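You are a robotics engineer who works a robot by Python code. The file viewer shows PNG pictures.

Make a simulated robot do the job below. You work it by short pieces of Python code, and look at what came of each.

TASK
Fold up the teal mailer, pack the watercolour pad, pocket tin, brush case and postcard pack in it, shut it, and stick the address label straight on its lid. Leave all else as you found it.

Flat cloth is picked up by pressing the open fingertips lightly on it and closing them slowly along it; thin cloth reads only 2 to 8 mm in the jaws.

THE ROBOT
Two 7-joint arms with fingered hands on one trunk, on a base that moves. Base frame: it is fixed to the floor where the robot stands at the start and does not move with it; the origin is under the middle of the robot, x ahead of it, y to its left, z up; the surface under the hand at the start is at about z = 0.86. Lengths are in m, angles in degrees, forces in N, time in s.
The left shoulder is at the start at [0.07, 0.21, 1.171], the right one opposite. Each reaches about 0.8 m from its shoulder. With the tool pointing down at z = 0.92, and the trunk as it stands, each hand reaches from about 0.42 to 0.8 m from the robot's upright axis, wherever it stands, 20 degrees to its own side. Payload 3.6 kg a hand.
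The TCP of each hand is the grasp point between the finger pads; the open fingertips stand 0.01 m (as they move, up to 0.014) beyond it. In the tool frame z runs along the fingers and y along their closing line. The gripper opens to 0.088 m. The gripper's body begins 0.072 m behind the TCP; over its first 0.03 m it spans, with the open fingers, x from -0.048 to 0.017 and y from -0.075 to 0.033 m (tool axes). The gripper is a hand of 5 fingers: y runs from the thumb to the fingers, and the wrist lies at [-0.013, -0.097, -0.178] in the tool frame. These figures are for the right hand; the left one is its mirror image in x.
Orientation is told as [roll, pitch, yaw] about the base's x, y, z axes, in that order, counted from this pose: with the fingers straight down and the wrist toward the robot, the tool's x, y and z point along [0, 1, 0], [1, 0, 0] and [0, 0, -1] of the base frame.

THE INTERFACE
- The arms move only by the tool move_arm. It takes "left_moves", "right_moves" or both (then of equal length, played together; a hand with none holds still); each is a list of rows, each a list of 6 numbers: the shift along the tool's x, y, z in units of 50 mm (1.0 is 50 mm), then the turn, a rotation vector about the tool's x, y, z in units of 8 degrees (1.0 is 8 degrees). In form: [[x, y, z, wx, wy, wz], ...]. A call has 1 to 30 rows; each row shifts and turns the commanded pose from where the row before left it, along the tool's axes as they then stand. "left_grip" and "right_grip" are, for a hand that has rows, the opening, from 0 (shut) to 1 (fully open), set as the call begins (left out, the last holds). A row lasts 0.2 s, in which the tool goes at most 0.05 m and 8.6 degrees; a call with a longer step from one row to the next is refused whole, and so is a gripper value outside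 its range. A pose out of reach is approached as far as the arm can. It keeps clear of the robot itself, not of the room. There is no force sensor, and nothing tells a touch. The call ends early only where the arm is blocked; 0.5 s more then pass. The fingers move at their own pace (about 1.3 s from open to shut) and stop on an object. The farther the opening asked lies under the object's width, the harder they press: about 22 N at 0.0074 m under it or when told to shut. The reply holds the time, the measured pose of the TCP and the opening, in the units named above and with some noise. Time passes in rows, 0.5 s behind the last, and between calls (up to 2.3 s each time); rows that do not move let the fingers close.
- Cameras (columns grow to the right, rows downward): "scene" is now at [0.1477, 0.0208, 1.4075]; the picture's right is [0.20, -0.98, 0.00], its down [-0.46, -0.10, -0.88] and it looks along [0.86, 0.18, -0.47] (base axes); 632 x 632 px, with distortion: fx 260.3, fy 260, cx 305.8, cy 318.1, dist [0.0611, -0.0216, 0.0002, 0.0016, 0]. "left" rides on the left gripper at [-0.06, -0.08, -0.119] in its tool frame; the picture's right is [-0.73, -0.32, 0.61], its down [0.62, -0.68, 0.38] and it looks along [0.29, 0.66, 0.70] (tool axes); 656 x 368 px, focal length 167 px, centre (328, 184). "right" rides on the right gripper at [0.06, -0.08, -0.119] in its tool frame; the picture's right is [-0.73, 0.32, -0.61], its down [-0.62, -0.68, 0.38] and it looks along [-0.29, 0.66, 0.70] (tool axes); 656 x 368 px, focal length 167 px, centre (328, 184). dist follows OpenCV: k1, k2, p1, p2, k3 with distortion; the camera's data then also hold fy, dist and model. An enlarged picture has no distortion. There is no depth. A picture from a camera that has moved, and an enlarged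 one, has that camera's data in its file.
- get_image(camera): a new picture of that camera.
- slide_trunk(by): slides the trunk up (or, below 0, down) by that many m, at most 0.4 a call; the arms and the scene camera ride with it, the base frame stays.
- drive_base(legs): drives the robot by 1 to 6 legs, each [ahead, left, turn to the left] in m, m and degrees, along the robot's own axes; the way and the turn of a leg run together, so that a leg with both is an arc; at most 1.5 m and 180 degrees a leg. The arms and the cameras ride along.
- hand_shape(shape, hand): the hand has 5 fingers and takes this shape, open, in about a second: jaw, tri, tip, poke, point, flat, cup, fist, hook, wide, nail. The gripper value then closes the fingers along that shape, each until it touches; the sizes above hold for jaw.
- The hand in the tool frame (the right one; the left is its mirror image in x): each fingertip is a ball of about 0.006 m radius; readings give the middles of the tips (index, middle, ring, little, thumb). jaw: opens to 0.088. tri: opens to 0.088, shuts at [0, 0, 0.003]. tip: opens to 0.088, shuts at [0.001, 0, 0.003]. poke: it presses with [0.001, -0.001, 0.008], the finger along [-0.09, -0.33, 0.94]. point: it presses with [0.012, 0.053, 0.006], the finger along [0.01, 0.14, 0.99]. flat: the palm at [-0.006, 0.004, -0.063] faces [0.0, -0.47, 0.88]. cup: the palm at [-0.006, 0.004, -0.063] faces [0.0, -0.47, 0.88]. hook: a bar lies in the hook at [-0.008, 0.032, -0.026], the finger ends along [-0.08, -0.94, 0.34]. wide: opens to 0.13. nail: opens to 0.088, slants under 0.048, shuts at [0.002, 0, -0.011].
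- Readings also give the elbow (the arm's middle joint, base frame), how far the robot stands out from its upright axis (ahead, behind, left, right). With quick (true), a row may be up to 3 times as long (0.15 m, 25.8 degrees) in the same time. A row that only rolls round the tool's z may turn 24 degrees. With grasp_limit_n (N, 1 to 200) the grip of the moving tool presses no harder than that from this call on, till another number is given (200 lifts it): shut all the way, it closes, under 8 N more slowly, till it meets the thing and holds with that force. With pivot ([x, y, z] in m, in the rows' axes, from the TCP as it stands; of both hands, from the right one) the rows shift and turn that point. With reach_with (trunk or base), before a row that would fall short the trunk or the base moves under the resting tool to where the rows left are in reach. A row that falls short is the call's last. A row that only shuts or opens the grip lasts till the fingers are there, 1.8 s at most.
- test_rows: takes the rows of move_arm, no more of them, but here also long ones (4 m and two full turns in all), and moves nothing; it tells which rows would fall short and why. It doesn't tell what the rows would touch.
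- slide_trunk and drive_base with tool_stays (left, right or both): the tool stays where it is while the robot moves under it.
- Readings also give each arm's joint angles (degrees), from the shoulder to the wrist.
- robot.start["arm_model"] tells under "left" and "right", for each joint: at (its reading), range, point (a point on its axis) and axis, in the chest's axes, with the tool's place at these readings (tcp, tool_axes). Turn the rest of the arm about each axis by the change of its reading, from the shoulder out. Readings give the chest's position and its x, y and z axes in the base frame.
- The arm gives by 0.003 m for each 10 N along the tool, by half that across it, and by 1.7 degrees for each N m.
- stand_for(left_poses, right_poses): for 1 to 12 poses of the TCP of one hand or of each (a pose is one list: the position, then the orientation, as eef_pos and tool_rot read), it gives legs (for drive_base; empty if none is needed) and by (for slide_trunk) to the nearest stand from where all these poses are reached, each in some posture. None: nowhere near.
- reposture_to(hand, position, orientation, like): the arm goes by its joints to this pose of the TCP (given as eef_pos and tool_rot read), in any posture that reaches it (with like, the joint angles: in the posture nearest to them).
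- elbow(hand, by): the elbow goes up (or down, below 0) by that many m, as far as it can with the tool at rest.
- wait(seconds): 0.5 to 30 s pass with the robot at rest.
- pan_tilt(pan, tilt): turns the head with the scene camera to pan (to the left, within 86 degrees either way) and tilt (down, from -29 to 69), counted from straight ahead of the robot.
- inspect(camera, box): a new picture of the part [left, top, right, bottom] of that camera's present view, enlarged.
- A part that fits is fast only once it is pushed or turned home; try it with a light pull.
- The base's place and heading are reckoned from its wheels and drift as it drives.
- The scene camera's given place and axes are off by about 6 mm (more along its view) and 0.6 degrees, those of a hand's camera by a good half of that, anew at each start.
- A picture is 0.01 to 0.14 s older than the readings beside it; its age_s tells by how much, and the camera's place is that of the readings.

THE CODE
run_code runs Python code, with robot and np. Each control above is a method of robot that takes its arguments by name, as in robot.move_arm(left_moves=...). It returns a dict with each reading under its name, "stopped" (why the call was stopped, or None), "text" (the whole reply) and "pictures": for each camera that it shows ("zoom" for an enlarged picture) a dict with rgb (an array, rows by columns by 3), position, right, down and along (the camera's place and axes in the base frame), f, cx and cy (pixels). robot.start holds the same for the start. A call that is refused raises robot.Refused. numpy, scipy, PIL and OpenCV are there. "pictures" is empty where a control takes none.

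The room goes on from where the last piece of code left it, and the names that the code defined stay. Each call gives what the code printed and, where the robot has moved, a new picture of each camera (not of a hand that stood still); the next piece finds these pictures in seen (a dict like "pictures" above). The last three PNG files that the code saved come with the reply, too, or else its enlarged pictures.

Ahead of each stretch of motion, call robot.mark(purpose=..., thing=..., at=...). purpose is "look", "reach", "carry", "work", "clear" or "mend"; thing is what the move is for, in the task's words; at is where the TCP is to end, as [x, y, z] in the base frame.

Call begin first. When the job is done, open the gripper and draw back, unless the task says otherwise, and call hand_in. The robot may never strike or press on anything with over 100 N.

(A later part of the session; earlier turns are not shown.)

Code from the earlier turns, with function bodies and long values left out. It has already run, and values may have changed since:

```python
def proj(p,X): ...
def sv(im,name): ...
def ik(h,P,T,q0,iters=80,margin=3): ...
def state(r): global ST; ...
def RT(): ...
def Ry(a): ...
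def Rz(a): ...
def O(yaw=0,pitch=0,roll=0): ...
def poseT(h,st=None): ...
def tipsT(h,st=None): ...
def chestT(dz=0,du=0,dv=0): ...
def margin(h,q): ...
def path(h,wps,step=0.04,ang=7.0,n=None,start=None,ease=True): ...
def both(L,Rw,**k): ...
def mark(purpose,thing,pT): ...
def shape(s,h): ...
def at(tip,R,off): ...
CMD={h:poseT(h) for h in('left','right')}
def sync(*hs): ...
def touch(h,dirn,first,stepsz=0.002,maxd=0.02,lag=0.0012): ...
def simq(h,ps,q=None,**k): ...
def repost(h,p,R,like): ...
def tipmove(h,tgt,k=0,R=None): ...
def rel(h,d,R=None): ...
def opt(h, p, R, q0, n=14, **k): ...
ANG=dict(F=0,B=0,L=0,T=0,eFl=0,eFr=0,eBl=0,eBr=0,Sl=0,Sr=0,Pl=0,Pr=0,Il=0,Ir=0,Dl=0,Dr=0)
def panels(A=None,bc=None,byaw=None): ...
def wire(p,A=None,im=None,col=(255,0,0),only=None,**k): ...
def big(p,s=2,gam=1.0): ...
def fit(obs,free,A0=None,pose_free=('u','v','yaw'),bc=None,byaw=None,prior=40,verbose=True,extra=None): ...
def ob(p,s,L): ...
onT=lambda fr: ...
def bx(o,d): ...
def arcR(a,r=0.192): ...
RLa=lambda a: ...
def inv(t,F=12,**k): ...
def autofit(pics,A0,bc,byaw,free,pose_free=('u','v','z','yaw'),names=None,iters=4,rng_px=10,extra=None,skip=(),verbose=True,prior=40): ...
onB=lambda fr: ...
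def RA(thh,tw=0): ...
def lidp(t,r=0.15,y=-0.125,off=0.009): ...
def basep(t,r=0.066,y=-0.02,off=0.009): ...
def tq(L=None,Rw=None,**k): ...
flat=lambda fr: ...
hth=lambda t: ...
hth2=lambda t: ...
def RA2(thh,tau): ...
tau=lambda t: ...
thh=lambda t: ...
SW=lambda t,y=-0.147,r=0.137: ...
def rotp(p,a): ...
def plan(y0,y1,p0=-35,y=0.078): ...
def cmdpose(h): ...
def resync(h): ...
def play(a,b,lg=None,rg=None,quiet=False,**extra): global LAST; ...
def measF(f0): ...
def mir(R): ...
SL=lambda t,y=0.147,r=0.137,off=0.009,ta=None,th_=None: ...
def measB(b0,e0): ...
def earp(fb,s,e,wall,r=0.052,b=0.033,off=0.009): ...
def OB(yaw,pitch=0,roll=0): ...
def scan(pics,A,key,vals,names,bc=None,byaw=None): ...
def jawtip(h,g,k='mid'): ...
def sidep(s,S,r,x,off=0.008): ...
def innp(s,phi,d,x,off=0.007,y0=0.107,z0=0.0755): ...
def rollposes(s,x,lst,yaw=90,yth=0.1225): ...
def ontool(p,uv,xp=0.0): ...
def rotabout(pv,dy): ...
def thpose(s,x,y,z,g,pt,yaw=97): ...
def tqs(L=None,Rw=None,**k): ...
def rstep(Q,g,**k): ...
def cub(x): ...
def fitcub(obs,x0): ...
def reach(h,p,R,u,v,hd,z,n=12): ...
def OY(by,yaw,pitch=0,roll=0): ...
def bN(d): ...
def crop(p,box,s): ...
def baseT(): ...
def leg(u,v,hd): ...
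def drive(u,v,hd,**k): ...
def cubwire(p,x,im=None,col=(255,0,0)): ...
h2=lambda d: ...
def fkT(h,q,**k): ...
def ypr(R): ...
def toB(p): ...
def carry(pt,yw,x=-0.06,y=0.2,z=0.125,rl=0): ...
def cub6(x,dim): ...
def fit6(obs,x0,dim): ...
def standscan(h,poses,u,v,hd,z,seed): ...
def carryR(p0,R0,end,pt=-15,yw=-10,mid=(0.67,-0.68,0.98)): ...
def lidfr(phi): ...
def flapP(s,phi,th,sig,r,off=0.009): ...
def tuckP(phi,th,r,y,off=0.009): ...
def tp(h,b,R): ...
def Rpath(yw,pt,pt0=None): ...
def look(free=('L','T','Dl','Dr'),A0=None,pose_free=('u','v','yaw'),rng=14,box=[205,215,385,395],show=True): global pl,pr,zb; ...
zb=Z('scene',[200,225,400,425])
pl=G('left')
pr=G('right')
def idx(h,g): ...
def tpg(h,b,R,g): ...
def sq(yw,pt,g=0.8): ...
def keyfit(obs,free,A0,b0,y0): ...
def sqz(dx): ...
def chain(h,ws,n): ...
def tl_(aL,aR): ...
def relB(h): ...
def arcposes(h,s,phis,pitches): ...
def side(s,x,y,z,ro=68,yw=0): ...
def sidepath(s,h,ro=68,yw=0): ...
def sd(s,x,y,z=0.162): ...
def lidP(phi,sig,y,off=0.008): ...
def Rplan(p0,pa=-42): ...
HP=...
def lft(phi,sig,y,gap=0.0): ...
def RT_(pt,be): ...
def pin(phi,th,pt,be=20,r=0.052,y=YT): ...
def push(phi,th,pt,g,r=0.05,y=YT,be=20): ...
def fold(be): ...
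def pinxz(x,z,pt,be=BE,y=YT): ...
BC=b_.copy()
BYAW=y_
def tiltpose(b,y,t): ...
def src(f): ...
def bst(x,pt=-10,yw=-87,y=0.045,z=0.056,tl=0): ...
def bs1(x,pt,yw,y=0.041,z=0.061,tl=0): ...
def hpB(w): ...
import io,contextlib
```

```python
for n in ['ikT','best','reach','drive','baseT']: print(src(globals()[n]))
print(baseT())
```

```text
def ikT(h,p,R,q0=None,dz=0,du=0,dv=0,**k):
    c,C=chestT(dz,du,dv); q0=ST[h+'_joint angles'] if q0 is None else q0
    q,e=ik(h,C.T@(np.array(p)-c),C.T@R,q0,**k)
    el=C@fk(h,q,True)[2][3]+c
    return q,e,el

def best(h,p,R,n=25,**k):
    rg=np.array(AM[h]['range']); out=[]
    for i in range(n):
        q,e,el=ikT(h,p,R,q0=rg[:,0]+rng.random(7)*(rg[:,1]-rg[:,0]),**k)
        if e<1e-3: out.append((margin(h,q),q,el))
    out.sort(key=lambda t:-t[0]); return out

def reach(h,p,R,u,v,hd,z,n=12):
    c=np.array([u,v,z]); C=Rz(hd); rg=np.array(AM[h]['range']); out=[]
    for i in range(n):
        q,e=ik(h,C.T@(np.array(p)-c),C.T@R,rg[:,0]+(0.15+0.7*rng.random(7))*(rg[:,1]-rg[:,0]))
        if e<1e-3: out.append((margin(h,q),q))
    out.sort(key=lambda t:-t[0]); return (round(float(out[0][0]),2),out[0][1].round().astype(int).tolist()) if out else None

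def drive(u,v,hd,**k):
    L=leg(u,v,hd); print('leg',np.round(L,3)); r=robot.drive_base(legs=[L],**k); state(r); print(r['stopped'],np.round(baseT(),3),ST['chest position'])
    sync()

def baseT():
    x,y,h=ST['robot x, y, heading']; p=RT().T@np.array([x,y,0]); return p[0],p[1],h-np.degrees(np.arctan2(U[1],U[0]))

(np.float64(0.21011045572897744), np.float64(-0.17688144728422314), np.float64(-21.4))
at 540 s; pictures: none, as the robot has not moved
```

```python
def shoe(phi,th,pt,g,r=0.05,y=0.04,be=0,yw=0):
    R=OB(yw,pt)@Ry(be); return (bx(BC,tuckP(phi,th,r,y,0.008))-R@[0,-(0.007+0.043*g),0.003],R)
def mq(h,w,u,v,hd,z,q0):
    c=np.array([u,v,z]); C=Rz(hd); q,e=ik(h,C.T@(np.array(w[0])-c),C.T@w[1],np.array(q0,float))
    return (round(float(margin(h,q)),2) if e<1e-3 else -1), q.round().astype(int).tolist()
c0,C0=chestT(); print(c0)
qL=ST['left_joint angles']; qR=ST['right_joint angles']
for hd,dv,dz in [(-21.4,0,0),(-21.4,-0.06,0),(-35,0,0),(-42,0,0),(-35,0,-0.06),(-30,-0.04,0),(-35,-0.04,0)]:
    u,v,z=c0[0],c0[1]+dv,c0[2]+dz
    print('hd',hd,dv,dz)
    print('  L',mq('left',bs1(0.11,-25,-93),u,v,hd,z,qL),mq('left',bst(0.086,-15,-88),u,v,hd,z,qL))
    print('  R pin',mq('right',pin(25,112,-92,22,0.047,0.041),u,v,hd,z,qR),mq('right',pin(30,30,-88,22,0.047,0.041),u,v,hd,z,qR))
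    print('  R shoe',mq('right',shoe(40,60,-50,1),u,v,hd,z,qR),mq('right',shoe(65,104,-47,0.56),u,v,hd,z,qR))
```

```text
[ 0.2143 -0.1805  1.2347]
hd -21.4 0 0
  L (-1, [62, 4, -28, 24, 88, -78, -95]) (10.32, [66, 8, -59, 29, 108, -71, -86])
  R pin (7.77, [43, 24, -89, 92, -95, -73, 126]) (12.44, [43, 28, -86, 108, -85, -69, 113])
  R shoe (11.5, [16, -2, -49, 120, -51, -70, 43]) (6.67, [20, 11, -63, 111, -54, -74, 68])
hd -21.4 -0.06 0
  L (-1, [73, 14, -99, 21, 160, -75, -107]) (10.09, [60, 21, -58, 47, 109, -71, -81])
  R pin (7.03, [41, 15, -90, 89, -95, -74, 120]) (11.27, [41, 18, -86, 105, -86, -70, 106])
  R shoe (11.31, [14, -11, -54, 114, -61, -70, 44]) (6.27, [16, 1, -65, 105, -61, -75, 66])
hd -35 0 0
  L (3.07, [62, 24, -52, 27, 120, -78, -97]) (17.22, [55, 36, -55, 60, 109, -64, -73])
  R pin (13.28, [46, 9, -93, 80, -97, -68, 133]) (19.41, [47, 14, -89, 97, -87, -62, 119])
  R shoe (4.37, [34, -3, -68, 110, -41, -77, 57]) (6.13, [33, 3, -79, 102, -46, -75, 75])
hd -42 0 0
  L (6.86, [52, 38, -45, 45, 119, -74, -90]) (20.36, [48, 47, -51, 69, 111, -61, -71])
  R pin (15.29, [47, 1, -96, 73, -99, -66, 138]) (22.38, [48, 6, -91, 92, -88, -59, 123])
  R shoe (3.76, [42, -6, -76, 105, -36, -77, 63]) (10.67, [33, -3, -81, 97, -45, -70, 74])
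hd -35 0 -0.06
  L (3.63, [62, 30, -49, 43, 117, -77, -85]) (15.01, [59, 39, -55, 67, 109, -66, -65])
  R pin (18.46, [49, 12, -89, 91, -91, -63, 124]) (23.25, [50, 14, -84, 106, -78, -58, 109])
  R shoe (3.56, [33, -11, -59, 113, -40, -77, 43]) (8.59, [26, -2, -67, 109, -46, -72, 58])
hd -30 -0.04 0
  L (3.04, [69, 22, -80, 23, 145, -78, -103]) (14.37, [55, 34, -55, 59, 109, -67, -76])
  R pin (10.91, [43, 9, -92, 83, -96, -70, 126]) (16.12, [44, 13, -88, 100, -86, -65, 112])
  R shoe (9.64, [16, -13, -57, 110, -56, -66, 44]) (10.59, [19, -2, -69, 101, -57, -70, 67])
hd -35 -0.04 0
  L (3.09, [56, 32, -49, 39, 119, -78, -94]) (16.57, [51, 42, -53, 66, 111, -64, -74])
  R pin (12.66, [44, 4, -94, 79, -97, -68, 129]) (18.46, [45, 8, -90, 96, -87, -63, 115])
  R shoe (4.93, [30, -10, -68, 106, -48, -76, 54]) (4.55, [30, -3, -80, 98, -50, -76, 74])
at 540 s; pictures: none, as the robot has not moved
```

```python
for pt in (-10,-16,-22):
  for xf in (0.086,0.092):
    w=[bst(0.108,-30,-75,y=0.065,z=0.115),bst(0.110,pt,-75,y=0.05,z=0.058),bst(xf,pt,-87,y=0.048)]
    ok,r=tqs(L=w)
    with contextlib.redirect_stdout(io.StringIO()):
        q=simq('left',path('left',w))
    print(pt,xf,ok,np.round(q))
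```

```text
-10 0.086 True [ 66.  10. -63.  34. 105. -69. -80.]
-10 0.092 True [ 68.   7. -62.  28. 105. -70. -83.]
-16 0.086 True [ 65.  10. -59.  32. 109. -70. -85.]
-16 0.092 True [ 67.   7. -58.  24. 109. -71. -89.]
-22 0.086 True [ 64.   9. -55.  27. 112. -72. -91.]
-22 0.092 True [ 67.   4. -54.  15. 113. -74. -97.]
at 543 s; pictures: scene
```

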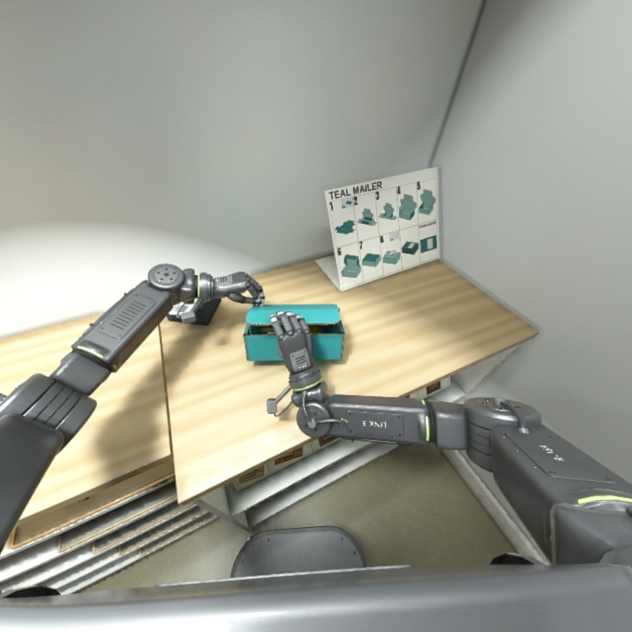

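```python
wR=[pinxz(-0.042,0.184,-91,22,0.041),pinxz(-0.042,0.206,-86,22,0.041)]
aR=chain('right',wR,[4,8])
aL=chain('left',[(CMD['left'][0]+Rz(BYAW)@np.array([0.006,0,0.002]),CMD['left'][1]),bst(0.108,-30,-75,y=0.065,z=0.115)],[4,8])
if tl_(aL,aR):
    mark('mend','teal mailer',wR[-1][0]); play(aL,aR)
    A,b,y=look(free=('L','T'),A0={'L':42,'T':28}); print({k:round(float(A[k]),1) for k in('L','T')},b,y)
```

```text
NOTE ["left joints allow a turn about the tool's z of: [20.0, -30.0]", "right joints allow a turn about the tool's z of: [100.0, -180.0]"]
left p [ 0.8335 -0.3702  0.9748] err mm [ 0.7  0.9 -0.2] rot [0.  0.3 0.2] w 0.0001 q [59, 20, -50, 49, 113, -60, -75] elb [ 0.63 -0.03  1.1 ]
right p [ 0.6815 -0.3351  1.0652] err mm [-0.6  0.3 -1. ] rot [-0.3  0.3  0.2] w 0.0021 q [36, 28, -79, 110, -88, -63, 111] elb [ 0.31 -0.57  1.01]
{'L': 37.4, 'T': 37.5} [ 0.7035 -0.3831  0.86  ] -23.77 n 127 med 0.87
{'L': 37.4, 'T': 37.5} [ 0.7035 -0.3831  0.86  ] -23.766975527697067
at 551 s; pictures: scene, right, left, a.png, b.png
```

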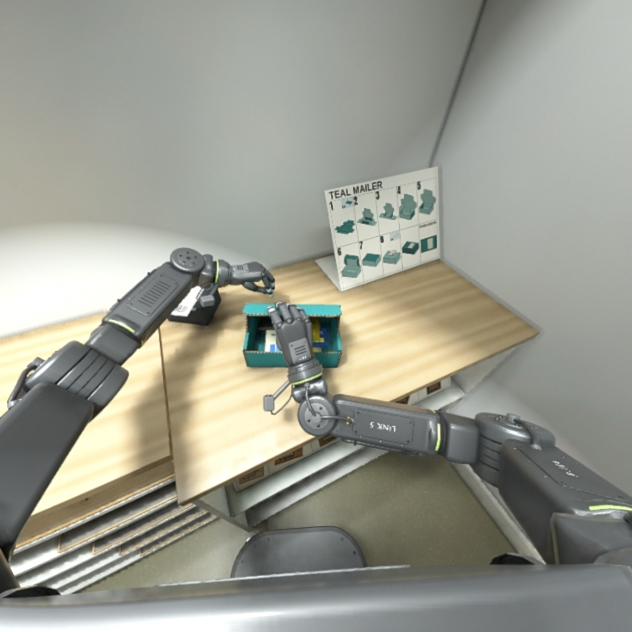

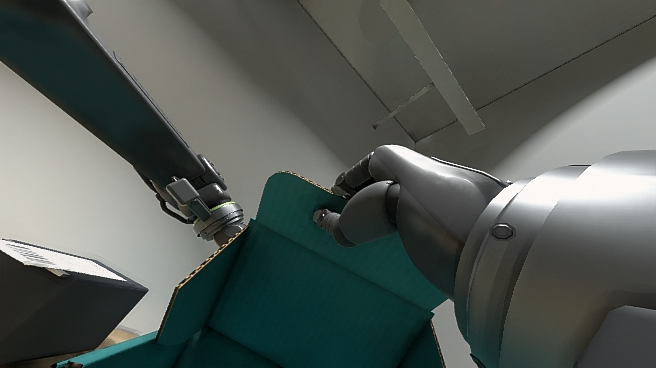

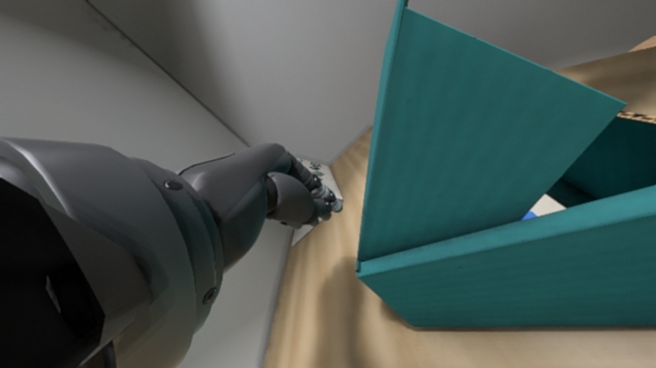

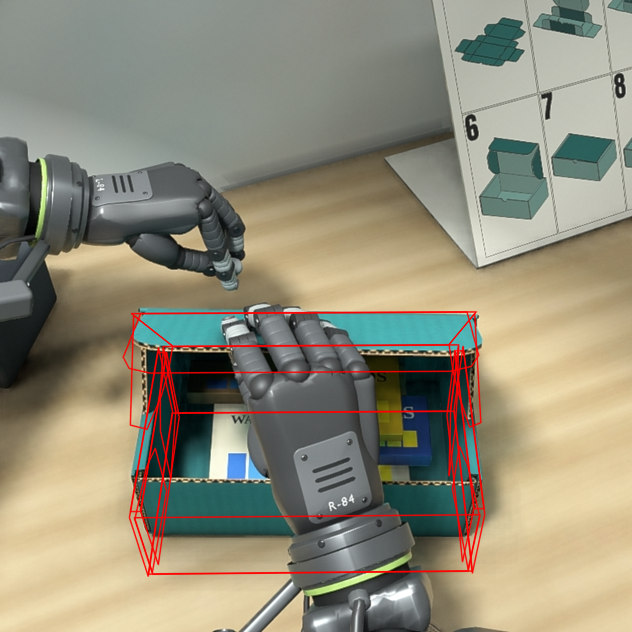

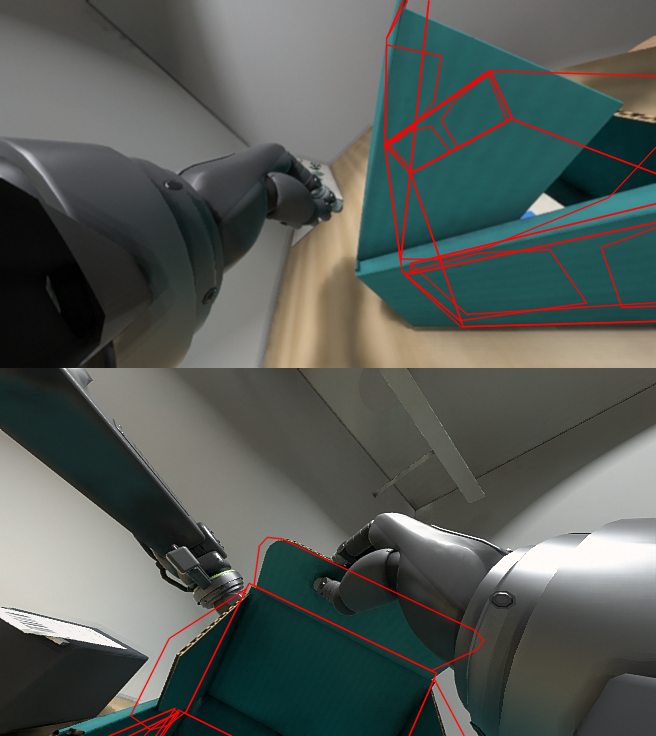

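```python
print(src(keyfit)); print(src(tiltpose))
from scipy.optimize import least_squares
def boxpt(b,y,t,p):
    p=np.array(p,float); pv=np.array([0.072,0,0]); return np.array(b)+Rz(y)@(pv+Ry(t)@(p-pv))
obs=[(zb,[-0.072,0.109,0.076],(133,478)),(zb,[-0.072,-0.109,0.076],(480,481)),(zb,[-0.072,0.109,0.0],(148,533)),(zb,[-0.072,-0.109,0.0],(468,537)),(pl,[0.076,0.109,0.075],(358,273)),(pl,[0.072,0.109,0],(410,327))]
def res(x):
    b=[x[0],x[1],0.86]; return np.concatenate([np.ravel(proj(c,RT()@boxpt(b,x[2],x[3],p)))-np.array(px) for c,p,px in obs])
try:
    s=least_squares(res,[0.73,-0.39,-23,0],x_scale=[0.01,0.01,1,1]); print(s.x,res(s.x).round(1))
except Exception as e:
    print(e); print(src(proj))
```

```text
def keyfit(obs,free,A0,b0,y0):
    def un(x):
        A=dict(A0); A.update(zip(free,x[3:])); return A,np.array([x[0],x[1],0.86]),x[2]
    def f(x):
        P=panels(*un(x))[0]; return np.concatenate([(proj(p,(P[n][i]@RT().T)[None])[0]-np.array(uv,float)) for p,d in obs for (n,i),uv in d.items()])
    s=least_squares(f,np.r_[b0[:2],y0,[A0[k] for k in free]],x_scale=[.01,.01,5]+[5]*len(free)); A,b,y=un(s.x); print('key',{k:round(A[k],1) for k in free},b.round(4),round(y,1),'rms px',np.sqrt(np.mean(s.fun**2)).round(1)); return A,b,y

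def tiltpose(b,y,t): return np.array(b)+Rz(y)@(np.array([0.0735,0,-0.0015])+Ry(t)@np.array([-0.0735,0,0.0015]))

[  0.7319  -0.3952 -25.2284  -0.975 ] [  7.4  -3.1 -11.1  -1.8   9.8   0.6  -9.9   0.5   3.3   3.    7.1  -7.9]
at 551 s; pictures: none, as the robot has not moved
```

```python
BC=np.array([0.732,-0.395,0.86]); BYAW=-24.5
A,b,y=look(free=('L','T','Dl','Dr'),A0={'L':42,'T':28,'Dl':88,'Dr':88},box=[215,255,375,415])
```

```text
{'L': 47.4, 'T': 17.9, 'Dl': 90.3, 'Dr': 86.6} [ 0.736  -0.3971  0.86  ] -25.49 n 293 med 0.42
at 551 s; pictures: a.png, b.png
```

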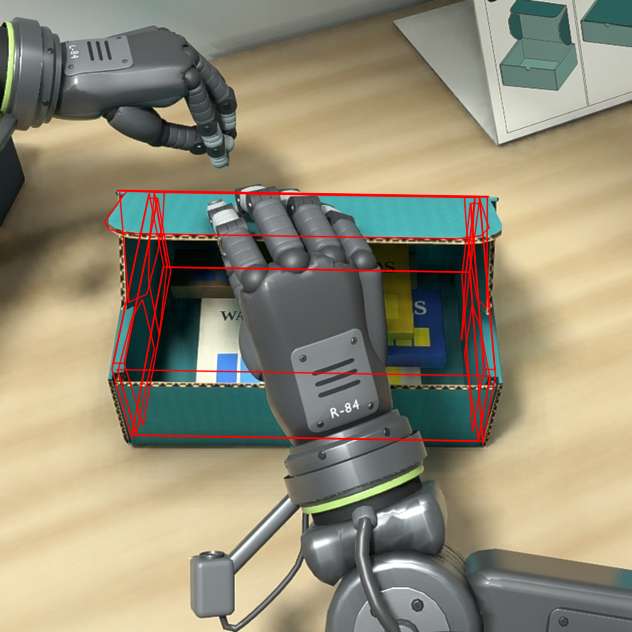

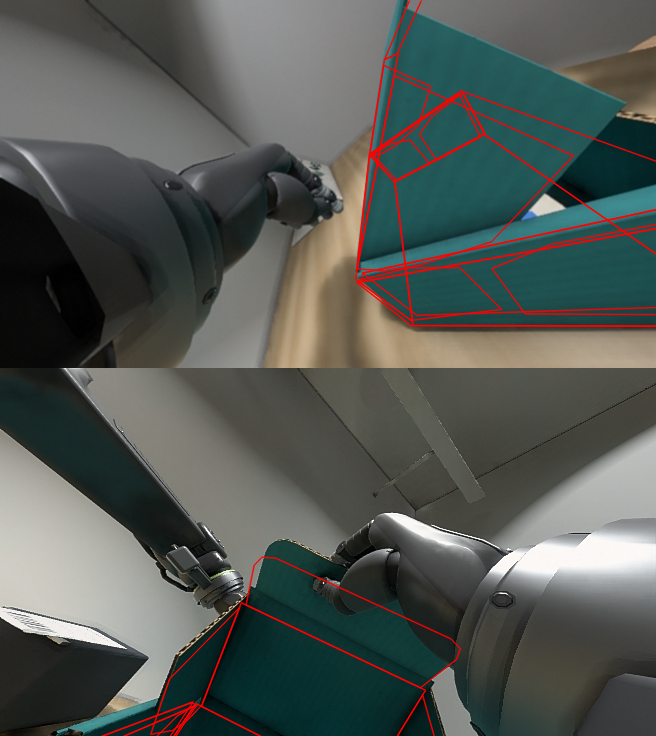

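```python
obs=[(zb,{('Sl',1):None}),]
P0=panels()[0]
for k in ('Sl','Sr','F','L','T','Dl'): print(k,np.round([toB(p) for p in P0[k]],3).tolist())
def keyfit2(obs,free,A0,b0,y0):
    def un(x):
        A=dict(A0); A.update(zip(free,x[4:])); return A,np.array([x[0],x[1],x[2]]),x[3]
    def f(x):
        P=panels(*un(x))[0]; return np.concatenate([(proj(p,(P[n][i]@RT().T)[None])[0]-np.array(uv,float))*(1 if p['f']<300 else 0.6) for p,d in obs for (n,i),uv in d.items()])
    s=least_squares(f,np.r_[b0,y0,[A0.get(k,0) for k in free]],x_scale=[.01,.01,.01,5]+[5]*len(free)); A,b,y=un(s.x); print('key',{k:round(A[k],1) for k in free},b.round(4),round(y,1),s.fun.round(0)); return A,b,y
```

```text
Sl [[0.074, 0.113, 0.0], [0.074, 0.113, 0.076], [-0.074, 0.113, 0.076], [-0.074, 0.113, 0.0]]
Sr [[-0.074, -0.113, 0.0], [-0.074, -0.113, 0.076], [0.074, -0.114, 0.076], [0.074, -0.113, 0.0]]
F [[-0.072, 0.111, 0.0], [-0.073, 0.111, 0.075], [-0.073, -0.11, 0.075], [-0.072, -0.11, 0.0]]
L [[0.076, -0.103, 0.075], [0.006, -0.103, 0.195], [0.006, 0.103, 0.195], [0.076, 0.103, 0.075]]
T [[0.006, -0.098, 0.195], [-0.036, -0.098, 0.226], [-0.046, -0.092, 0.233], [-0.05, -0.08, 0.236], [-0.05, 0.08, 0.236], [-0.046, 0.092, 0.233], [-0.036, 0.097, 0.226], [0.006, 0.098, 0.195]]
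Dl [[0.075, 0.103, 0.077], [0.054, 0.105, 0.072], [0.029, 0.106, 0.077], [-0.01, 0.109, 0.095], [-0.035, 0.109, 0.138], [0.009, 0.103, 0.19]]
at 551 s; pictures: none, as the robot has not moved
```

```python
obs=[(zb,{('Sl',2):(109,382),('Sr',1):(503,386),('Sl',3):(127,443),('Sr',0):(490,447),('L',2):(113,191),('L',1):(497,198)}),
     (pl,{('Sl',1):(358,272),('Sl',0):(412,328),('Dl',4):(624,103),('Dl',5):(404,9)}),
     (pr,{('Dl',4):(177,287),('L',2):(249,221)})]
A,b,y=keyfit2(obs,['tilt','L','Dl'],{**ANG,'L':45,'tilt':0},BC,BYAW)
A,b,y=autofit([zb,pl,pr],{**A,'T':20},b,y,['tilt','L','T','Dl','Dr'],pose_free=('u','v','z','yaw'),rng_px=10,iters=6)
sv(wire(zb,A,bc=b,byaw=y),'a.png'); sv(np.vstack([wire(pl,A,bc=b,byaw=y),wire(pr,A,bc=b,byaw=y)]),'b.png')
```

```text
key {'tilt': np.float64(-3.0), 'L': np.float64(43.9), 'Dl': np.float64(88.8)} [ 0.7301 -0.3946  0.8673] -24.7 [ 0.  0. -2. -1.  2.  1. -3. -0. -1. -2. -3. -4.  2.  1.  1. -8. -0.  0. -0. -1. -1.  2. -2. -0.]
{'tilt': -4.7, 'L': 42.5, 'T': 18.0, 'Dl': 92.0, 'Dr': 87.7} [ 0.7318 -0.3938  0.8661] -25.39 n 346 med 0.62
at 551 s; pictures: a.png, b.png
```

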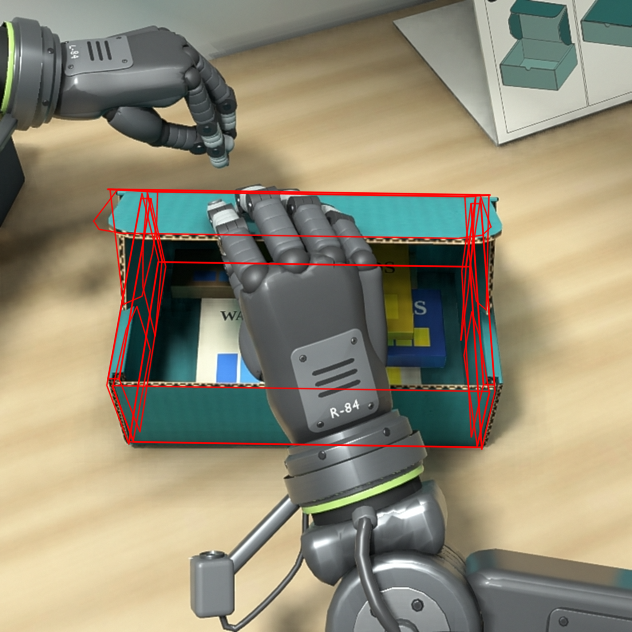

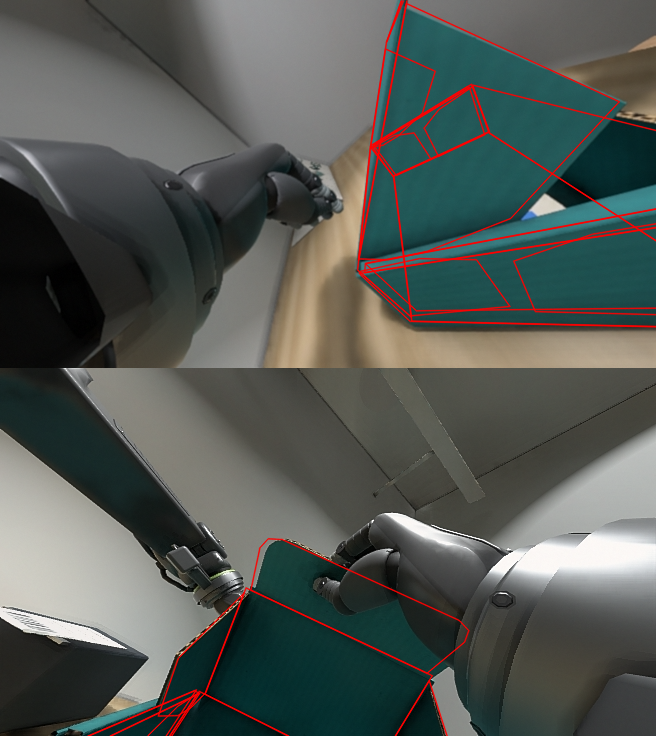

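```python
ANG['tilt']=0
BC=np.array([0.708,-0.383,0.86]); BYAW=-24.5
R0=CMD['right'][1]; p0=CMD['right'][0]; print(toB(p0+R0@[0,0,0.003]))
yp=toB(p0+R0@[0,0,0.003])[1]
wR=[(bx(BC,[-0.048,yp,0.197])-R0@[0,0,0.003],R0),(bx(BC,[-0.070,yp,0.193])-R0@[0,0,0.003],R0),(bx(BC,[-0.066,yp,0.193])-R0@[0,0,0.003],R0)]
aR=chain('right',wR,[3,6,5])
wL=[bst(0.110,-22,-76,y=0.056,z=0.108),bst(0.106,-12,-78,y=0.046,z=0.058)]
aL=chain('left',wL,[8,6])
if tl_(aL,aR):
    mark('mend','teal mailer',wR[-1][0]); play(aL,aR,lg=0.45)
    A,b,y=look(free=('L','T','Dl','Dr'),A0={'L':48,'T':16,'Dl':90,'Dr':88},box=[210,255,370,415])
    print('L tips',np.round([toB(p) for p in tipsT('left')],4))
```

```text
[-0.0406  0.0337  0.206 ]
NOTE ["left joints allow a turn about the tool's z of: [0.0, -160.0]", "right joints allow a turn about the tool's z of: [100.0, -190.0]"]
left p [ 0.8235 -0.3861  0.9175] err mm [-0.  -1.  -0.5] rot [ 0.1  0.2 -0. ] w 0.0584 q [65, 10, -59, 35, 102, -64, -75] elb [ 0.63 -0.09  1.12]
right p [ 0.6585 -0.3229  1.0547] err mm [-0.4  2.   1.5] rot [-0.3  0.2  0.4] w 0.0017 q [32, 28, -81, 112, -91, -65, 110] elb [ 0.3  -0.57  1.  ]
{'L': 49.0, 'T': 17.6, 'Dl': 90.2, 'Dr': 89.8} [ 0.7086 -0.3856  0.86  ] -22.92 n 333 med 0.48
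L tips [[0.1083 0.0101 0.0621]
 [0.1226 0.0131 0.0619]
 [0.1362 0.0154 0.0649]
 [0.1498 0.0188 0.0759]
 [0.0997 0.0787 0.0475]]
at 555 s; pictures: scene, right, left, a.png, b.png
```

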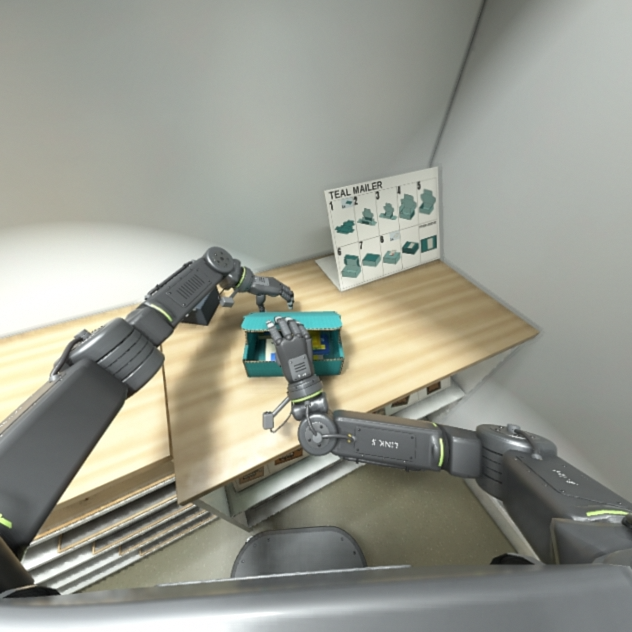

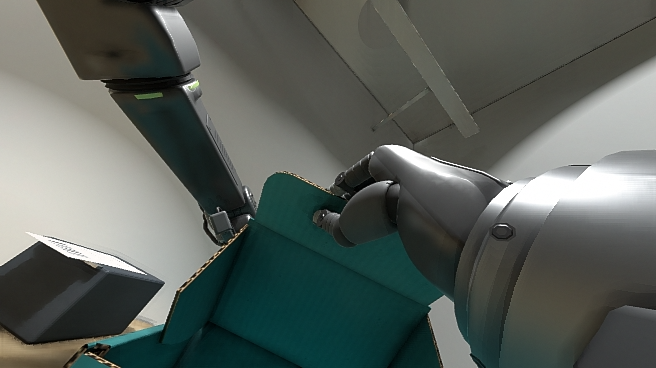

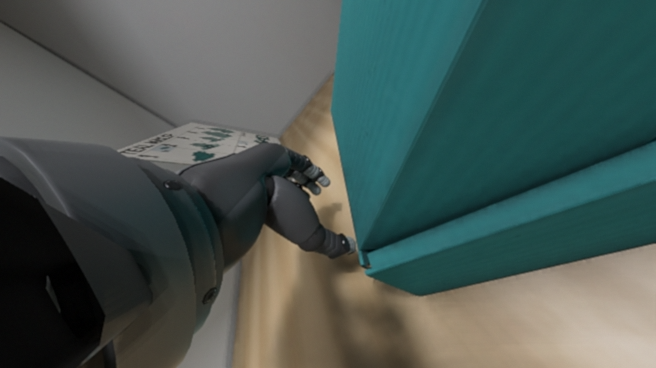

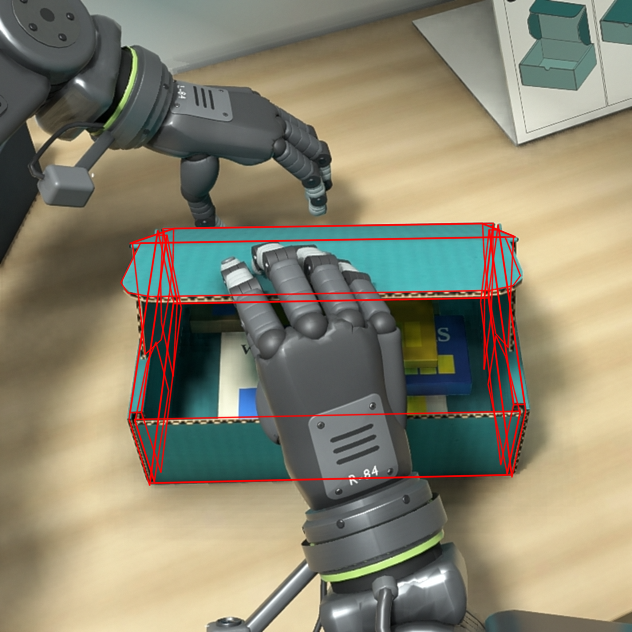

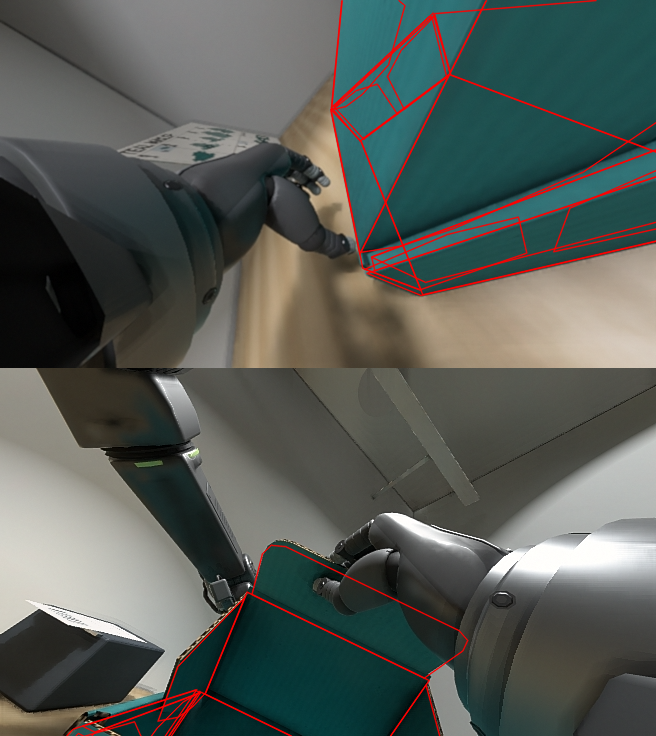

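```python
BC=b.copy(); BYAW=y; ANG.update({k:A[k] for k in('L','T','Dl','Dr')})
pL,RL=poseT('left'); tt=(tipsT('left')-pL)@RL; print(tt.round(4))
ti,tth=tt[0],tt[4]
def backstop(dx=0.0,pt=-12,z=0.065,yi=0.006):
    best_=None
    for yw in np.arange(-92,-80,0.25):
        R=Rz(BYAW)@O(yw,pt); d=Rz(-BYAW)@(R@(ti-tth))
        if best_ is None or abs(d[0]+0.0003)<best_[0]: best_=(abs(d[0]+0.0003),yw,R)
    R=best_[2]; return (bx(BC,[0.0828+dx,yi,z])-R@ti,R)
WB=backstop(); print(ypr(WB[1]),toB(WB[0]))
yp=toB(CMD['right'][0]+CMD['right'][1]@[0,0,0.003])[1]; print(yp)
def pn(ph,th,pt,r=0.0475): return pin(ph,th,pt,22,r,yp)
aL=chain('left',[backstop(0.004),WB,WB],[3,2,15])
aR=chain('right',[CMD['right'],pn(36,30,-90),pn(26,44,-94),pn(25,58,-94),pn(25,74,-94)],[4,4,4,4,4])
if tl_(aL,aR):
    mark('work','teal mailer',aR[-1][0]); play(aL,aR)
    A,b,y=look(free=('L','T'),A0={'L':28,'T':65},box=[210,245,370,405])
    print('L tips',np.round([toB(p) for p in tipsT('left')],4)); print('R tips',np.round([toB(p) for p in tipsT('right')],4))
```

```text
[[-0.0054  0.0348  0.0027]
 [ 0.0092  0.0348  0.0028]
 [ 0.023   0.036  -0.0001]
 [ 0.037   0.0378 -0.011 ]
 [ 0.0005 -0.0356  0.0027]]
[-108.  -12.    0.] [0.0853 0.0409 0.0604]
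0.037765189539609945
NOTE ["left joints allow a turn about the tool's z of: [10.0, -90.0]", "right joints allow a turn about the tool's z of: [130.0, -210.0]"]
left p [ 0.8031 -0.3828  0.9212] err mm [ 0.  -1.7  0.8] rot [ 0.2  0.3 -0.1] w 0.0473 q [66, 12, -63, 39, 106, -67, -76] elb [ 0.63 -0.08  1.12]
right p [ 0.6886 -0.3384  1.0572] err mm [-4.   0.7  3.9] rot [-0.6 -0.4  0. ] w 0.001 q [37, 26, -81, 100, -100, -67, 120] elb [ 0.32 -0.57  1.01]
{'L': 30.8, 'T': 62.8} [ 0.7106 -0.3881  0.86  ] -22.79 n 250 med 0.5
L tips [[0.0847 0.0074 0.0645]
 [0.0976 0.0075 0.0649]
 [0.1118 0.0062 0.0686]
 [0.1258 0.0078 0.0795]
 [0.086  0.0659 0.0529]]
R tips [[-0.0351  0.0417  0.2023]
 [-0.0312  0.0286  0.2033]
 [-0.0266  0.0145  0.2036]
 [-0.0322 -0.0006  0.2025]
 [-0.0375  0.0372  0.1932]]
at 559 s; pictures: scene, right, left, a.png, b.png
```

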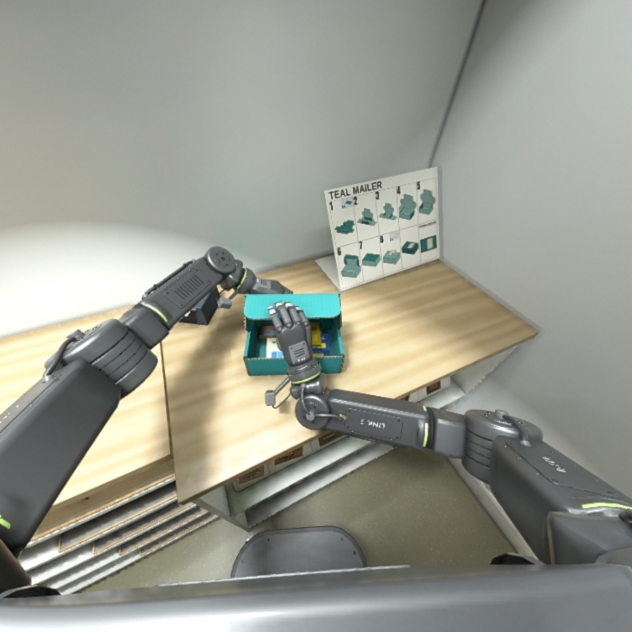

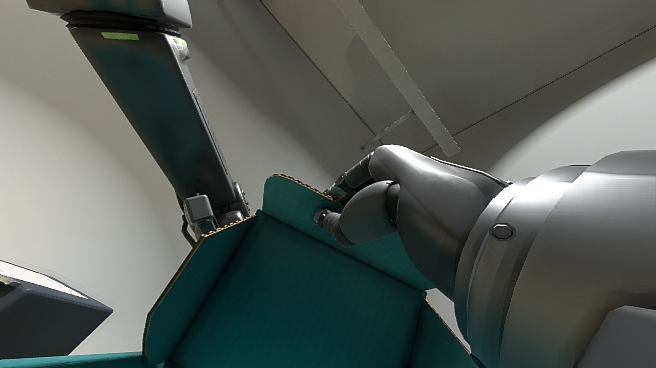

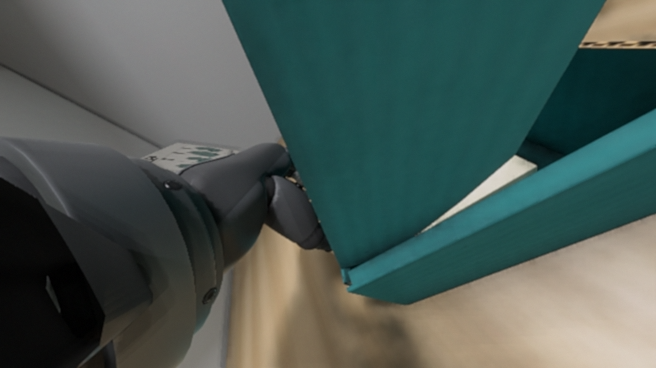

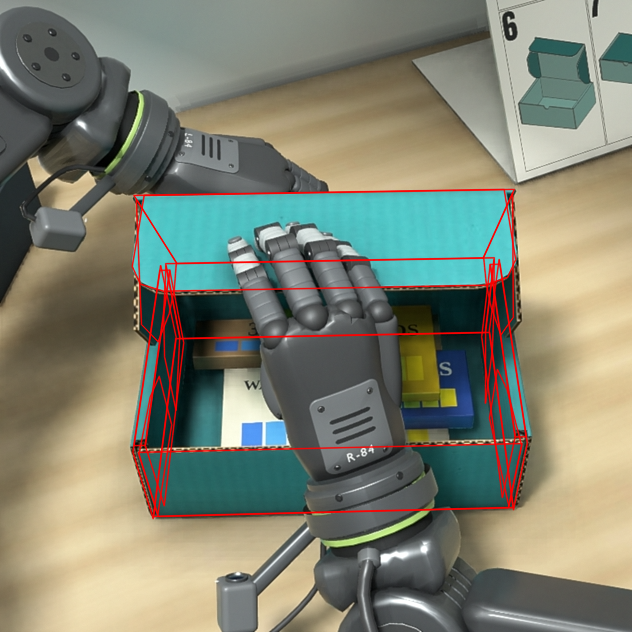

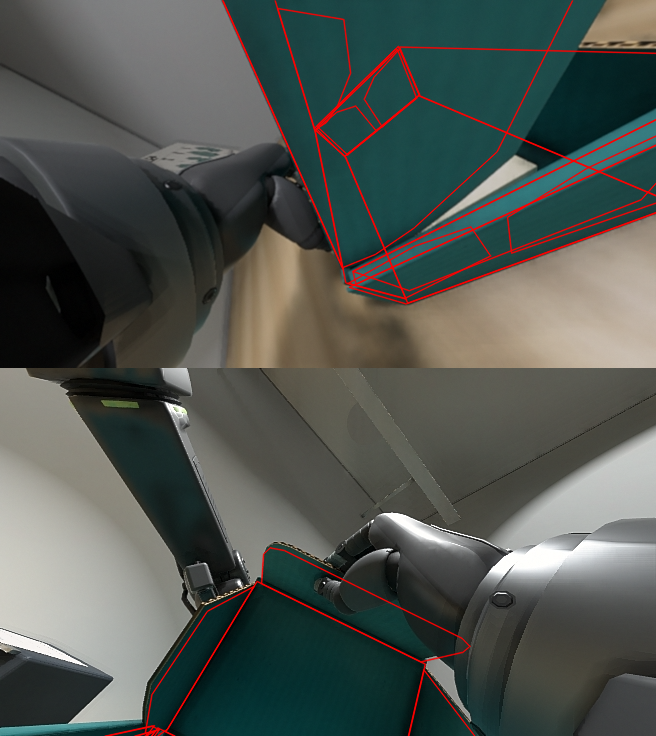

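```python
aR=chain('right',[pn(25,90,-94),pn(24,106,-94),pn(23.5,122,-94)],[3,3,3])
if tl_(None,aR):
    mark('work','teal mailer',aR[-1][0]); play(None,aR)
    A,b,y=look(free=('L','T','Dl','Dr'),A0={'L':28,'T':112,'Dl':86,'Dr':86},box=[210,245,370,405])
    print('L tips',np.round([toB(p) for p in tipsT('left')],4)); print('R tips',np.round([toB(p) for p in tipsT('right')],4))
```

```text
NOTE ["right joints allow a turn about the tool's z of: [120.0, -80.0]"]
right p [ 0.7069 -0.3442  1.0361] err mm [-7.2  4.  13.1] rot [-1.7 -2.9 -0.5] w 0.0041 q [36, 22, -79, 89, -107, -68, 128] elb [ 0.33 -0.55  1.  ]
{'L': 26.8, 'T': 109.5, 'Dl': 86.3, 'Dr': 87.6} [ 0.7146 -0.3913  0.86  ] -22.0 n 235 med 0.56
L tips [[0.0864 0.0063 0.0644]
 [0.0969 0.0076 0.0657]
 [0.1113 0.0073 0.0685]
 [0.1253 0.009  0.0794]
 [0.0896 0.0732 0.0518]]
R tips [[-0.0162  0.0435  0.1813]
 [-0.0118  0.0295  0.1869]
 [-0.0066  0.016   0.1888]
 [-0.0143 -0.0004  0.1834]
 [-0.0154  0.0362  0.1693]]
at 562 s; pictures: scene, right, left, a.png, b.png
```

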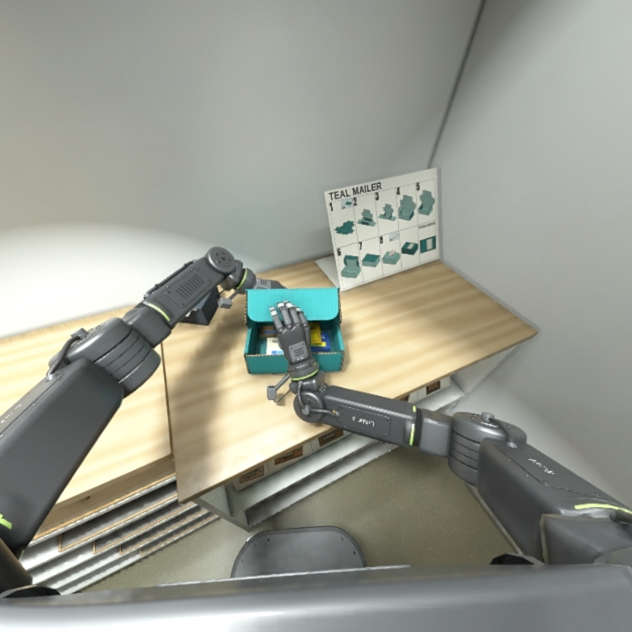

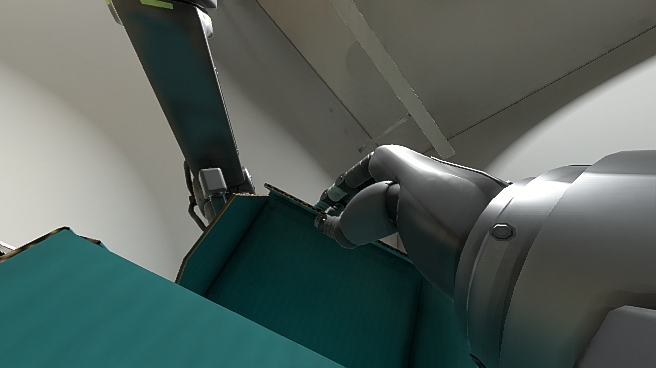

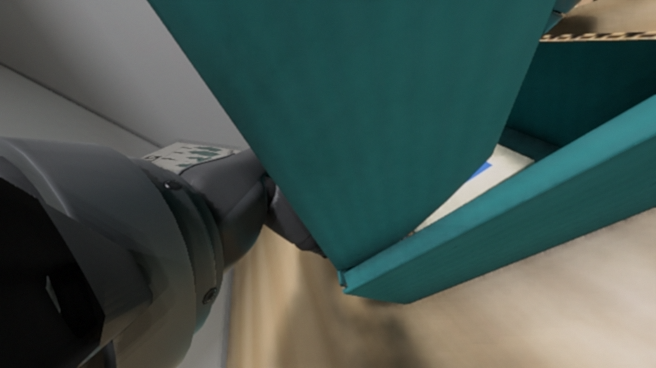

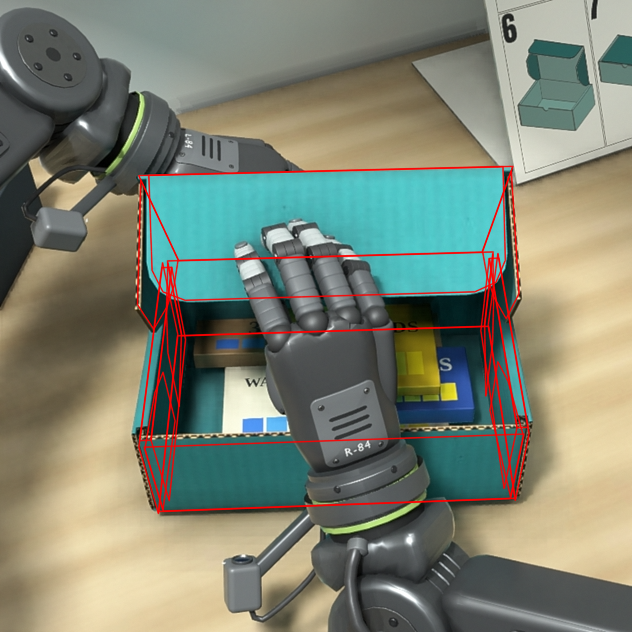

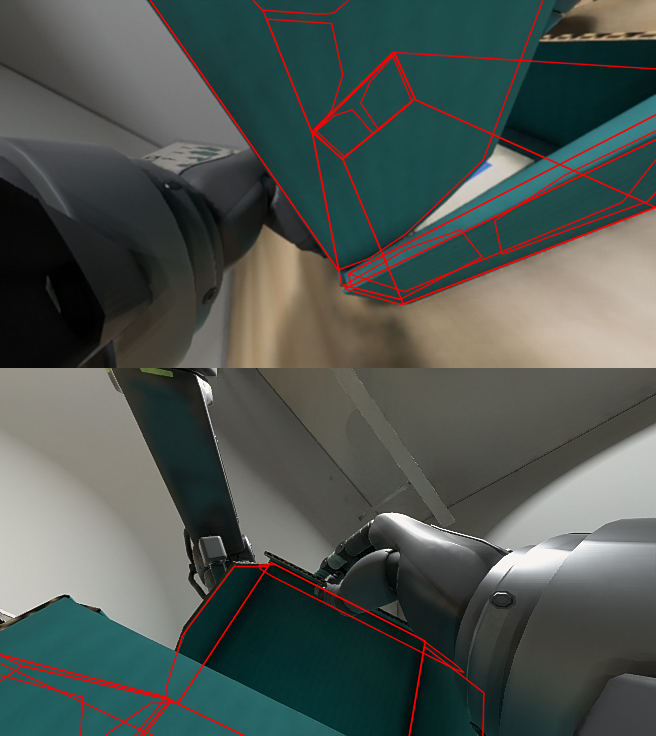

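```python
BCs=BC.copy()
def shoe(phi,th,pt,g,r=0.047,y=0.036,be=0,yw=0,off=0.008):
    R=OB(yw,pt)@Ry(be); return (bx(BC,tuckP(phi,th,r,y,off))-R@[0,-(0.007+0.043*g),0.003],R)
def lidf(phi,sig,pt,g,y=0.036,be=0,yw=0,off=0.008):
    R=OB(yw,pt)@Ry(be); return (bx(BC,lidP(phi,sig,y,off))-R@[-0.002,0.006+0.044*g,0.003],R)
c0,C0=chestT(); hd=baseT()[2]
q0=[20,11,-63,111,-54,-74,68]
for dz in (0,0.05):
  for yw,be in [(0,0),(15,0),(-15,0),(0,12),(0,-12),(25,0)]:
    out=[mq('right',w,c0[0],c0[1],hd,c0[2]+dz,q0)[0] for w in [shoe(35,58,-45,.55,.055,be=be,yw=yw),shoe(50,106,-45,.55,be=be,yw=yw),shoe(65,106,-45,.55,be=be,yw=yw),lidf(67,0.118,-30,.55,be=be,yw=yw),lidf(90,0.12,-30,.7,be=be,yw=yw),lidf(90,0.12,-45,1,be=be,yw=yw)]]
    print(dz,yw,be,out,mq('right',lidf(90,0.12,-30,.7,be=be,yw=yw),c0[0],c0[1],hd,c0[2]+dz,q0)[1])
print(toB(RT().T@pr['position']))
```

```text
0 0 0 [6.93, 3.71, 6.14, 7.11, 5.81, 7.9] [10, 4, -54, 113, -44, -75, 54]
0 15 0 [7.8, 16.62, 19.64, 7.22, 12.51, 22.87] [19, 20, -60, 119, -26, -68, 56]
0 -15 0 [4.43, 9.37, 9.06, 3.11, 5.45, 5.94] [2, -13, -47, 103, -64, -76, 56]
0 0 12 [5.97, 14.05, 16.87, 5.94, 10.99, 18.85] [15, 15, -58, 117, -33, -70, 67]
0 0 -12 [8.0, 6.03, 8.22, 7.66, 7.25, 7.91] [3, -8, -48, 106, -59, -74, 43]
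0 25 0 [16.62, 23.49, 26.63, 16.44, 22.06, 29.4] [23, 27, -61, 120, -16, -59, 54]
0.05 0 0 [6.0, 8.1, 10.21, 5.8, 6.26, 11.35] [15, 10, -62, 105, -43, -75, 68]
0.05 15 0 [14.19, 21.85, 24.37, 14.41, 19.2, 26.52] [18, 21, -63, 111, -31, -62, 64]
0.05 -15 0 [7.32, 8.55, 8.03, 6.67, 7.63, 4.45] [3, -9, -48, 96, -64, -73, 66]
0.05 0 12 [11.77, 18.96, 21.27, 12.8, 17.11, 22.14] [14, 17, -61, 109, -38, -64, 75]
0.05 0 -12 [3.75, 7.86, 7.47, 3.2, 7.83, 6.72] [5, -3, -52, 99, -59, -73, 54]
0.05 25 0 [21.01, 29.94, 34.15, 23.98, 29.06, 38.66] [22, 28, -65, 113, -23, -52, 61]
[-0.1352  0.0483  0.0836]
at 562 s; pictures: none, as the robot has not moved
```

```python
G2=0.55; TH=np.array([0,-(0.007+0.043*G2),0.003])
def thp(x,z,pt,be,yw,y=0.036): R=OB(yw,pt)@Ry(be); return (bx(BC,[x,y,z])-R@TH,R)
w=[pinxz(-0.022,0.176,-94,22,yp),pinxz(-0.045,0.184,-92,22,yp),thp(-0.092,0.165,-82,16,2),thp(-0.098,0.205,-62,8,5),thp(-0.085,0.228,-48,0,8)]
aR=chain('right',w,[2,2,3,4,3])
if tl_(None,aR):
    mark('reach','teal mailer tuck flap',aR[-1][0]); play(None,aR,rg=G2)
    A,b,y=look(free=('L','T','Dl','Dr'),A0={'L':34,'T':58,'Dl':86,'Dr':86},box=[210,245,370,405])
    print('L tips',np.round([toB(p) for p in tipsT('left')],4)); print('R tips',np.round([toB(p) for p in tipsT('right')],4))
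```

```text
NOTE ["right joints allow a turn about the tool's z of: [10.0, -250.0]"]
right p [ 0.6613 -0.3224  1.1141] err mm [-0.7  1.7  1.3] rot [-0.2  0.1  0.1] w 0.0481 q [23, 3, -53, 132, -39, -80, 38] elb [ 0.32 -0.45  0.96]
{'L': 33.1, 'T': 55.0, 'Dl': 86.8, 'Dr': 81.1} [ 0.7148 -0.3882  0.86  ] -18.77 n 318 med 0.99
L tips [[0.0828 0.0057 0.0658]
 [0.0972 0.0065 0.0651]
 [0.1109 0.0075 0.0681]
 [0.1249 0.0091 0.0791]
 [0.0819 0.0754 0.0514]]
R tips [[-0.0469  0.0482  0.2743]
 [-0.0439  0.0344  0.2746]
 [-0.045   0.0197  0.2769]
 [-0.0484  0.0062  0.2854]
 [-0.0875  0.0367  0.2302]]
at 565 s; pictures: scene, right, a.png, b.png
```

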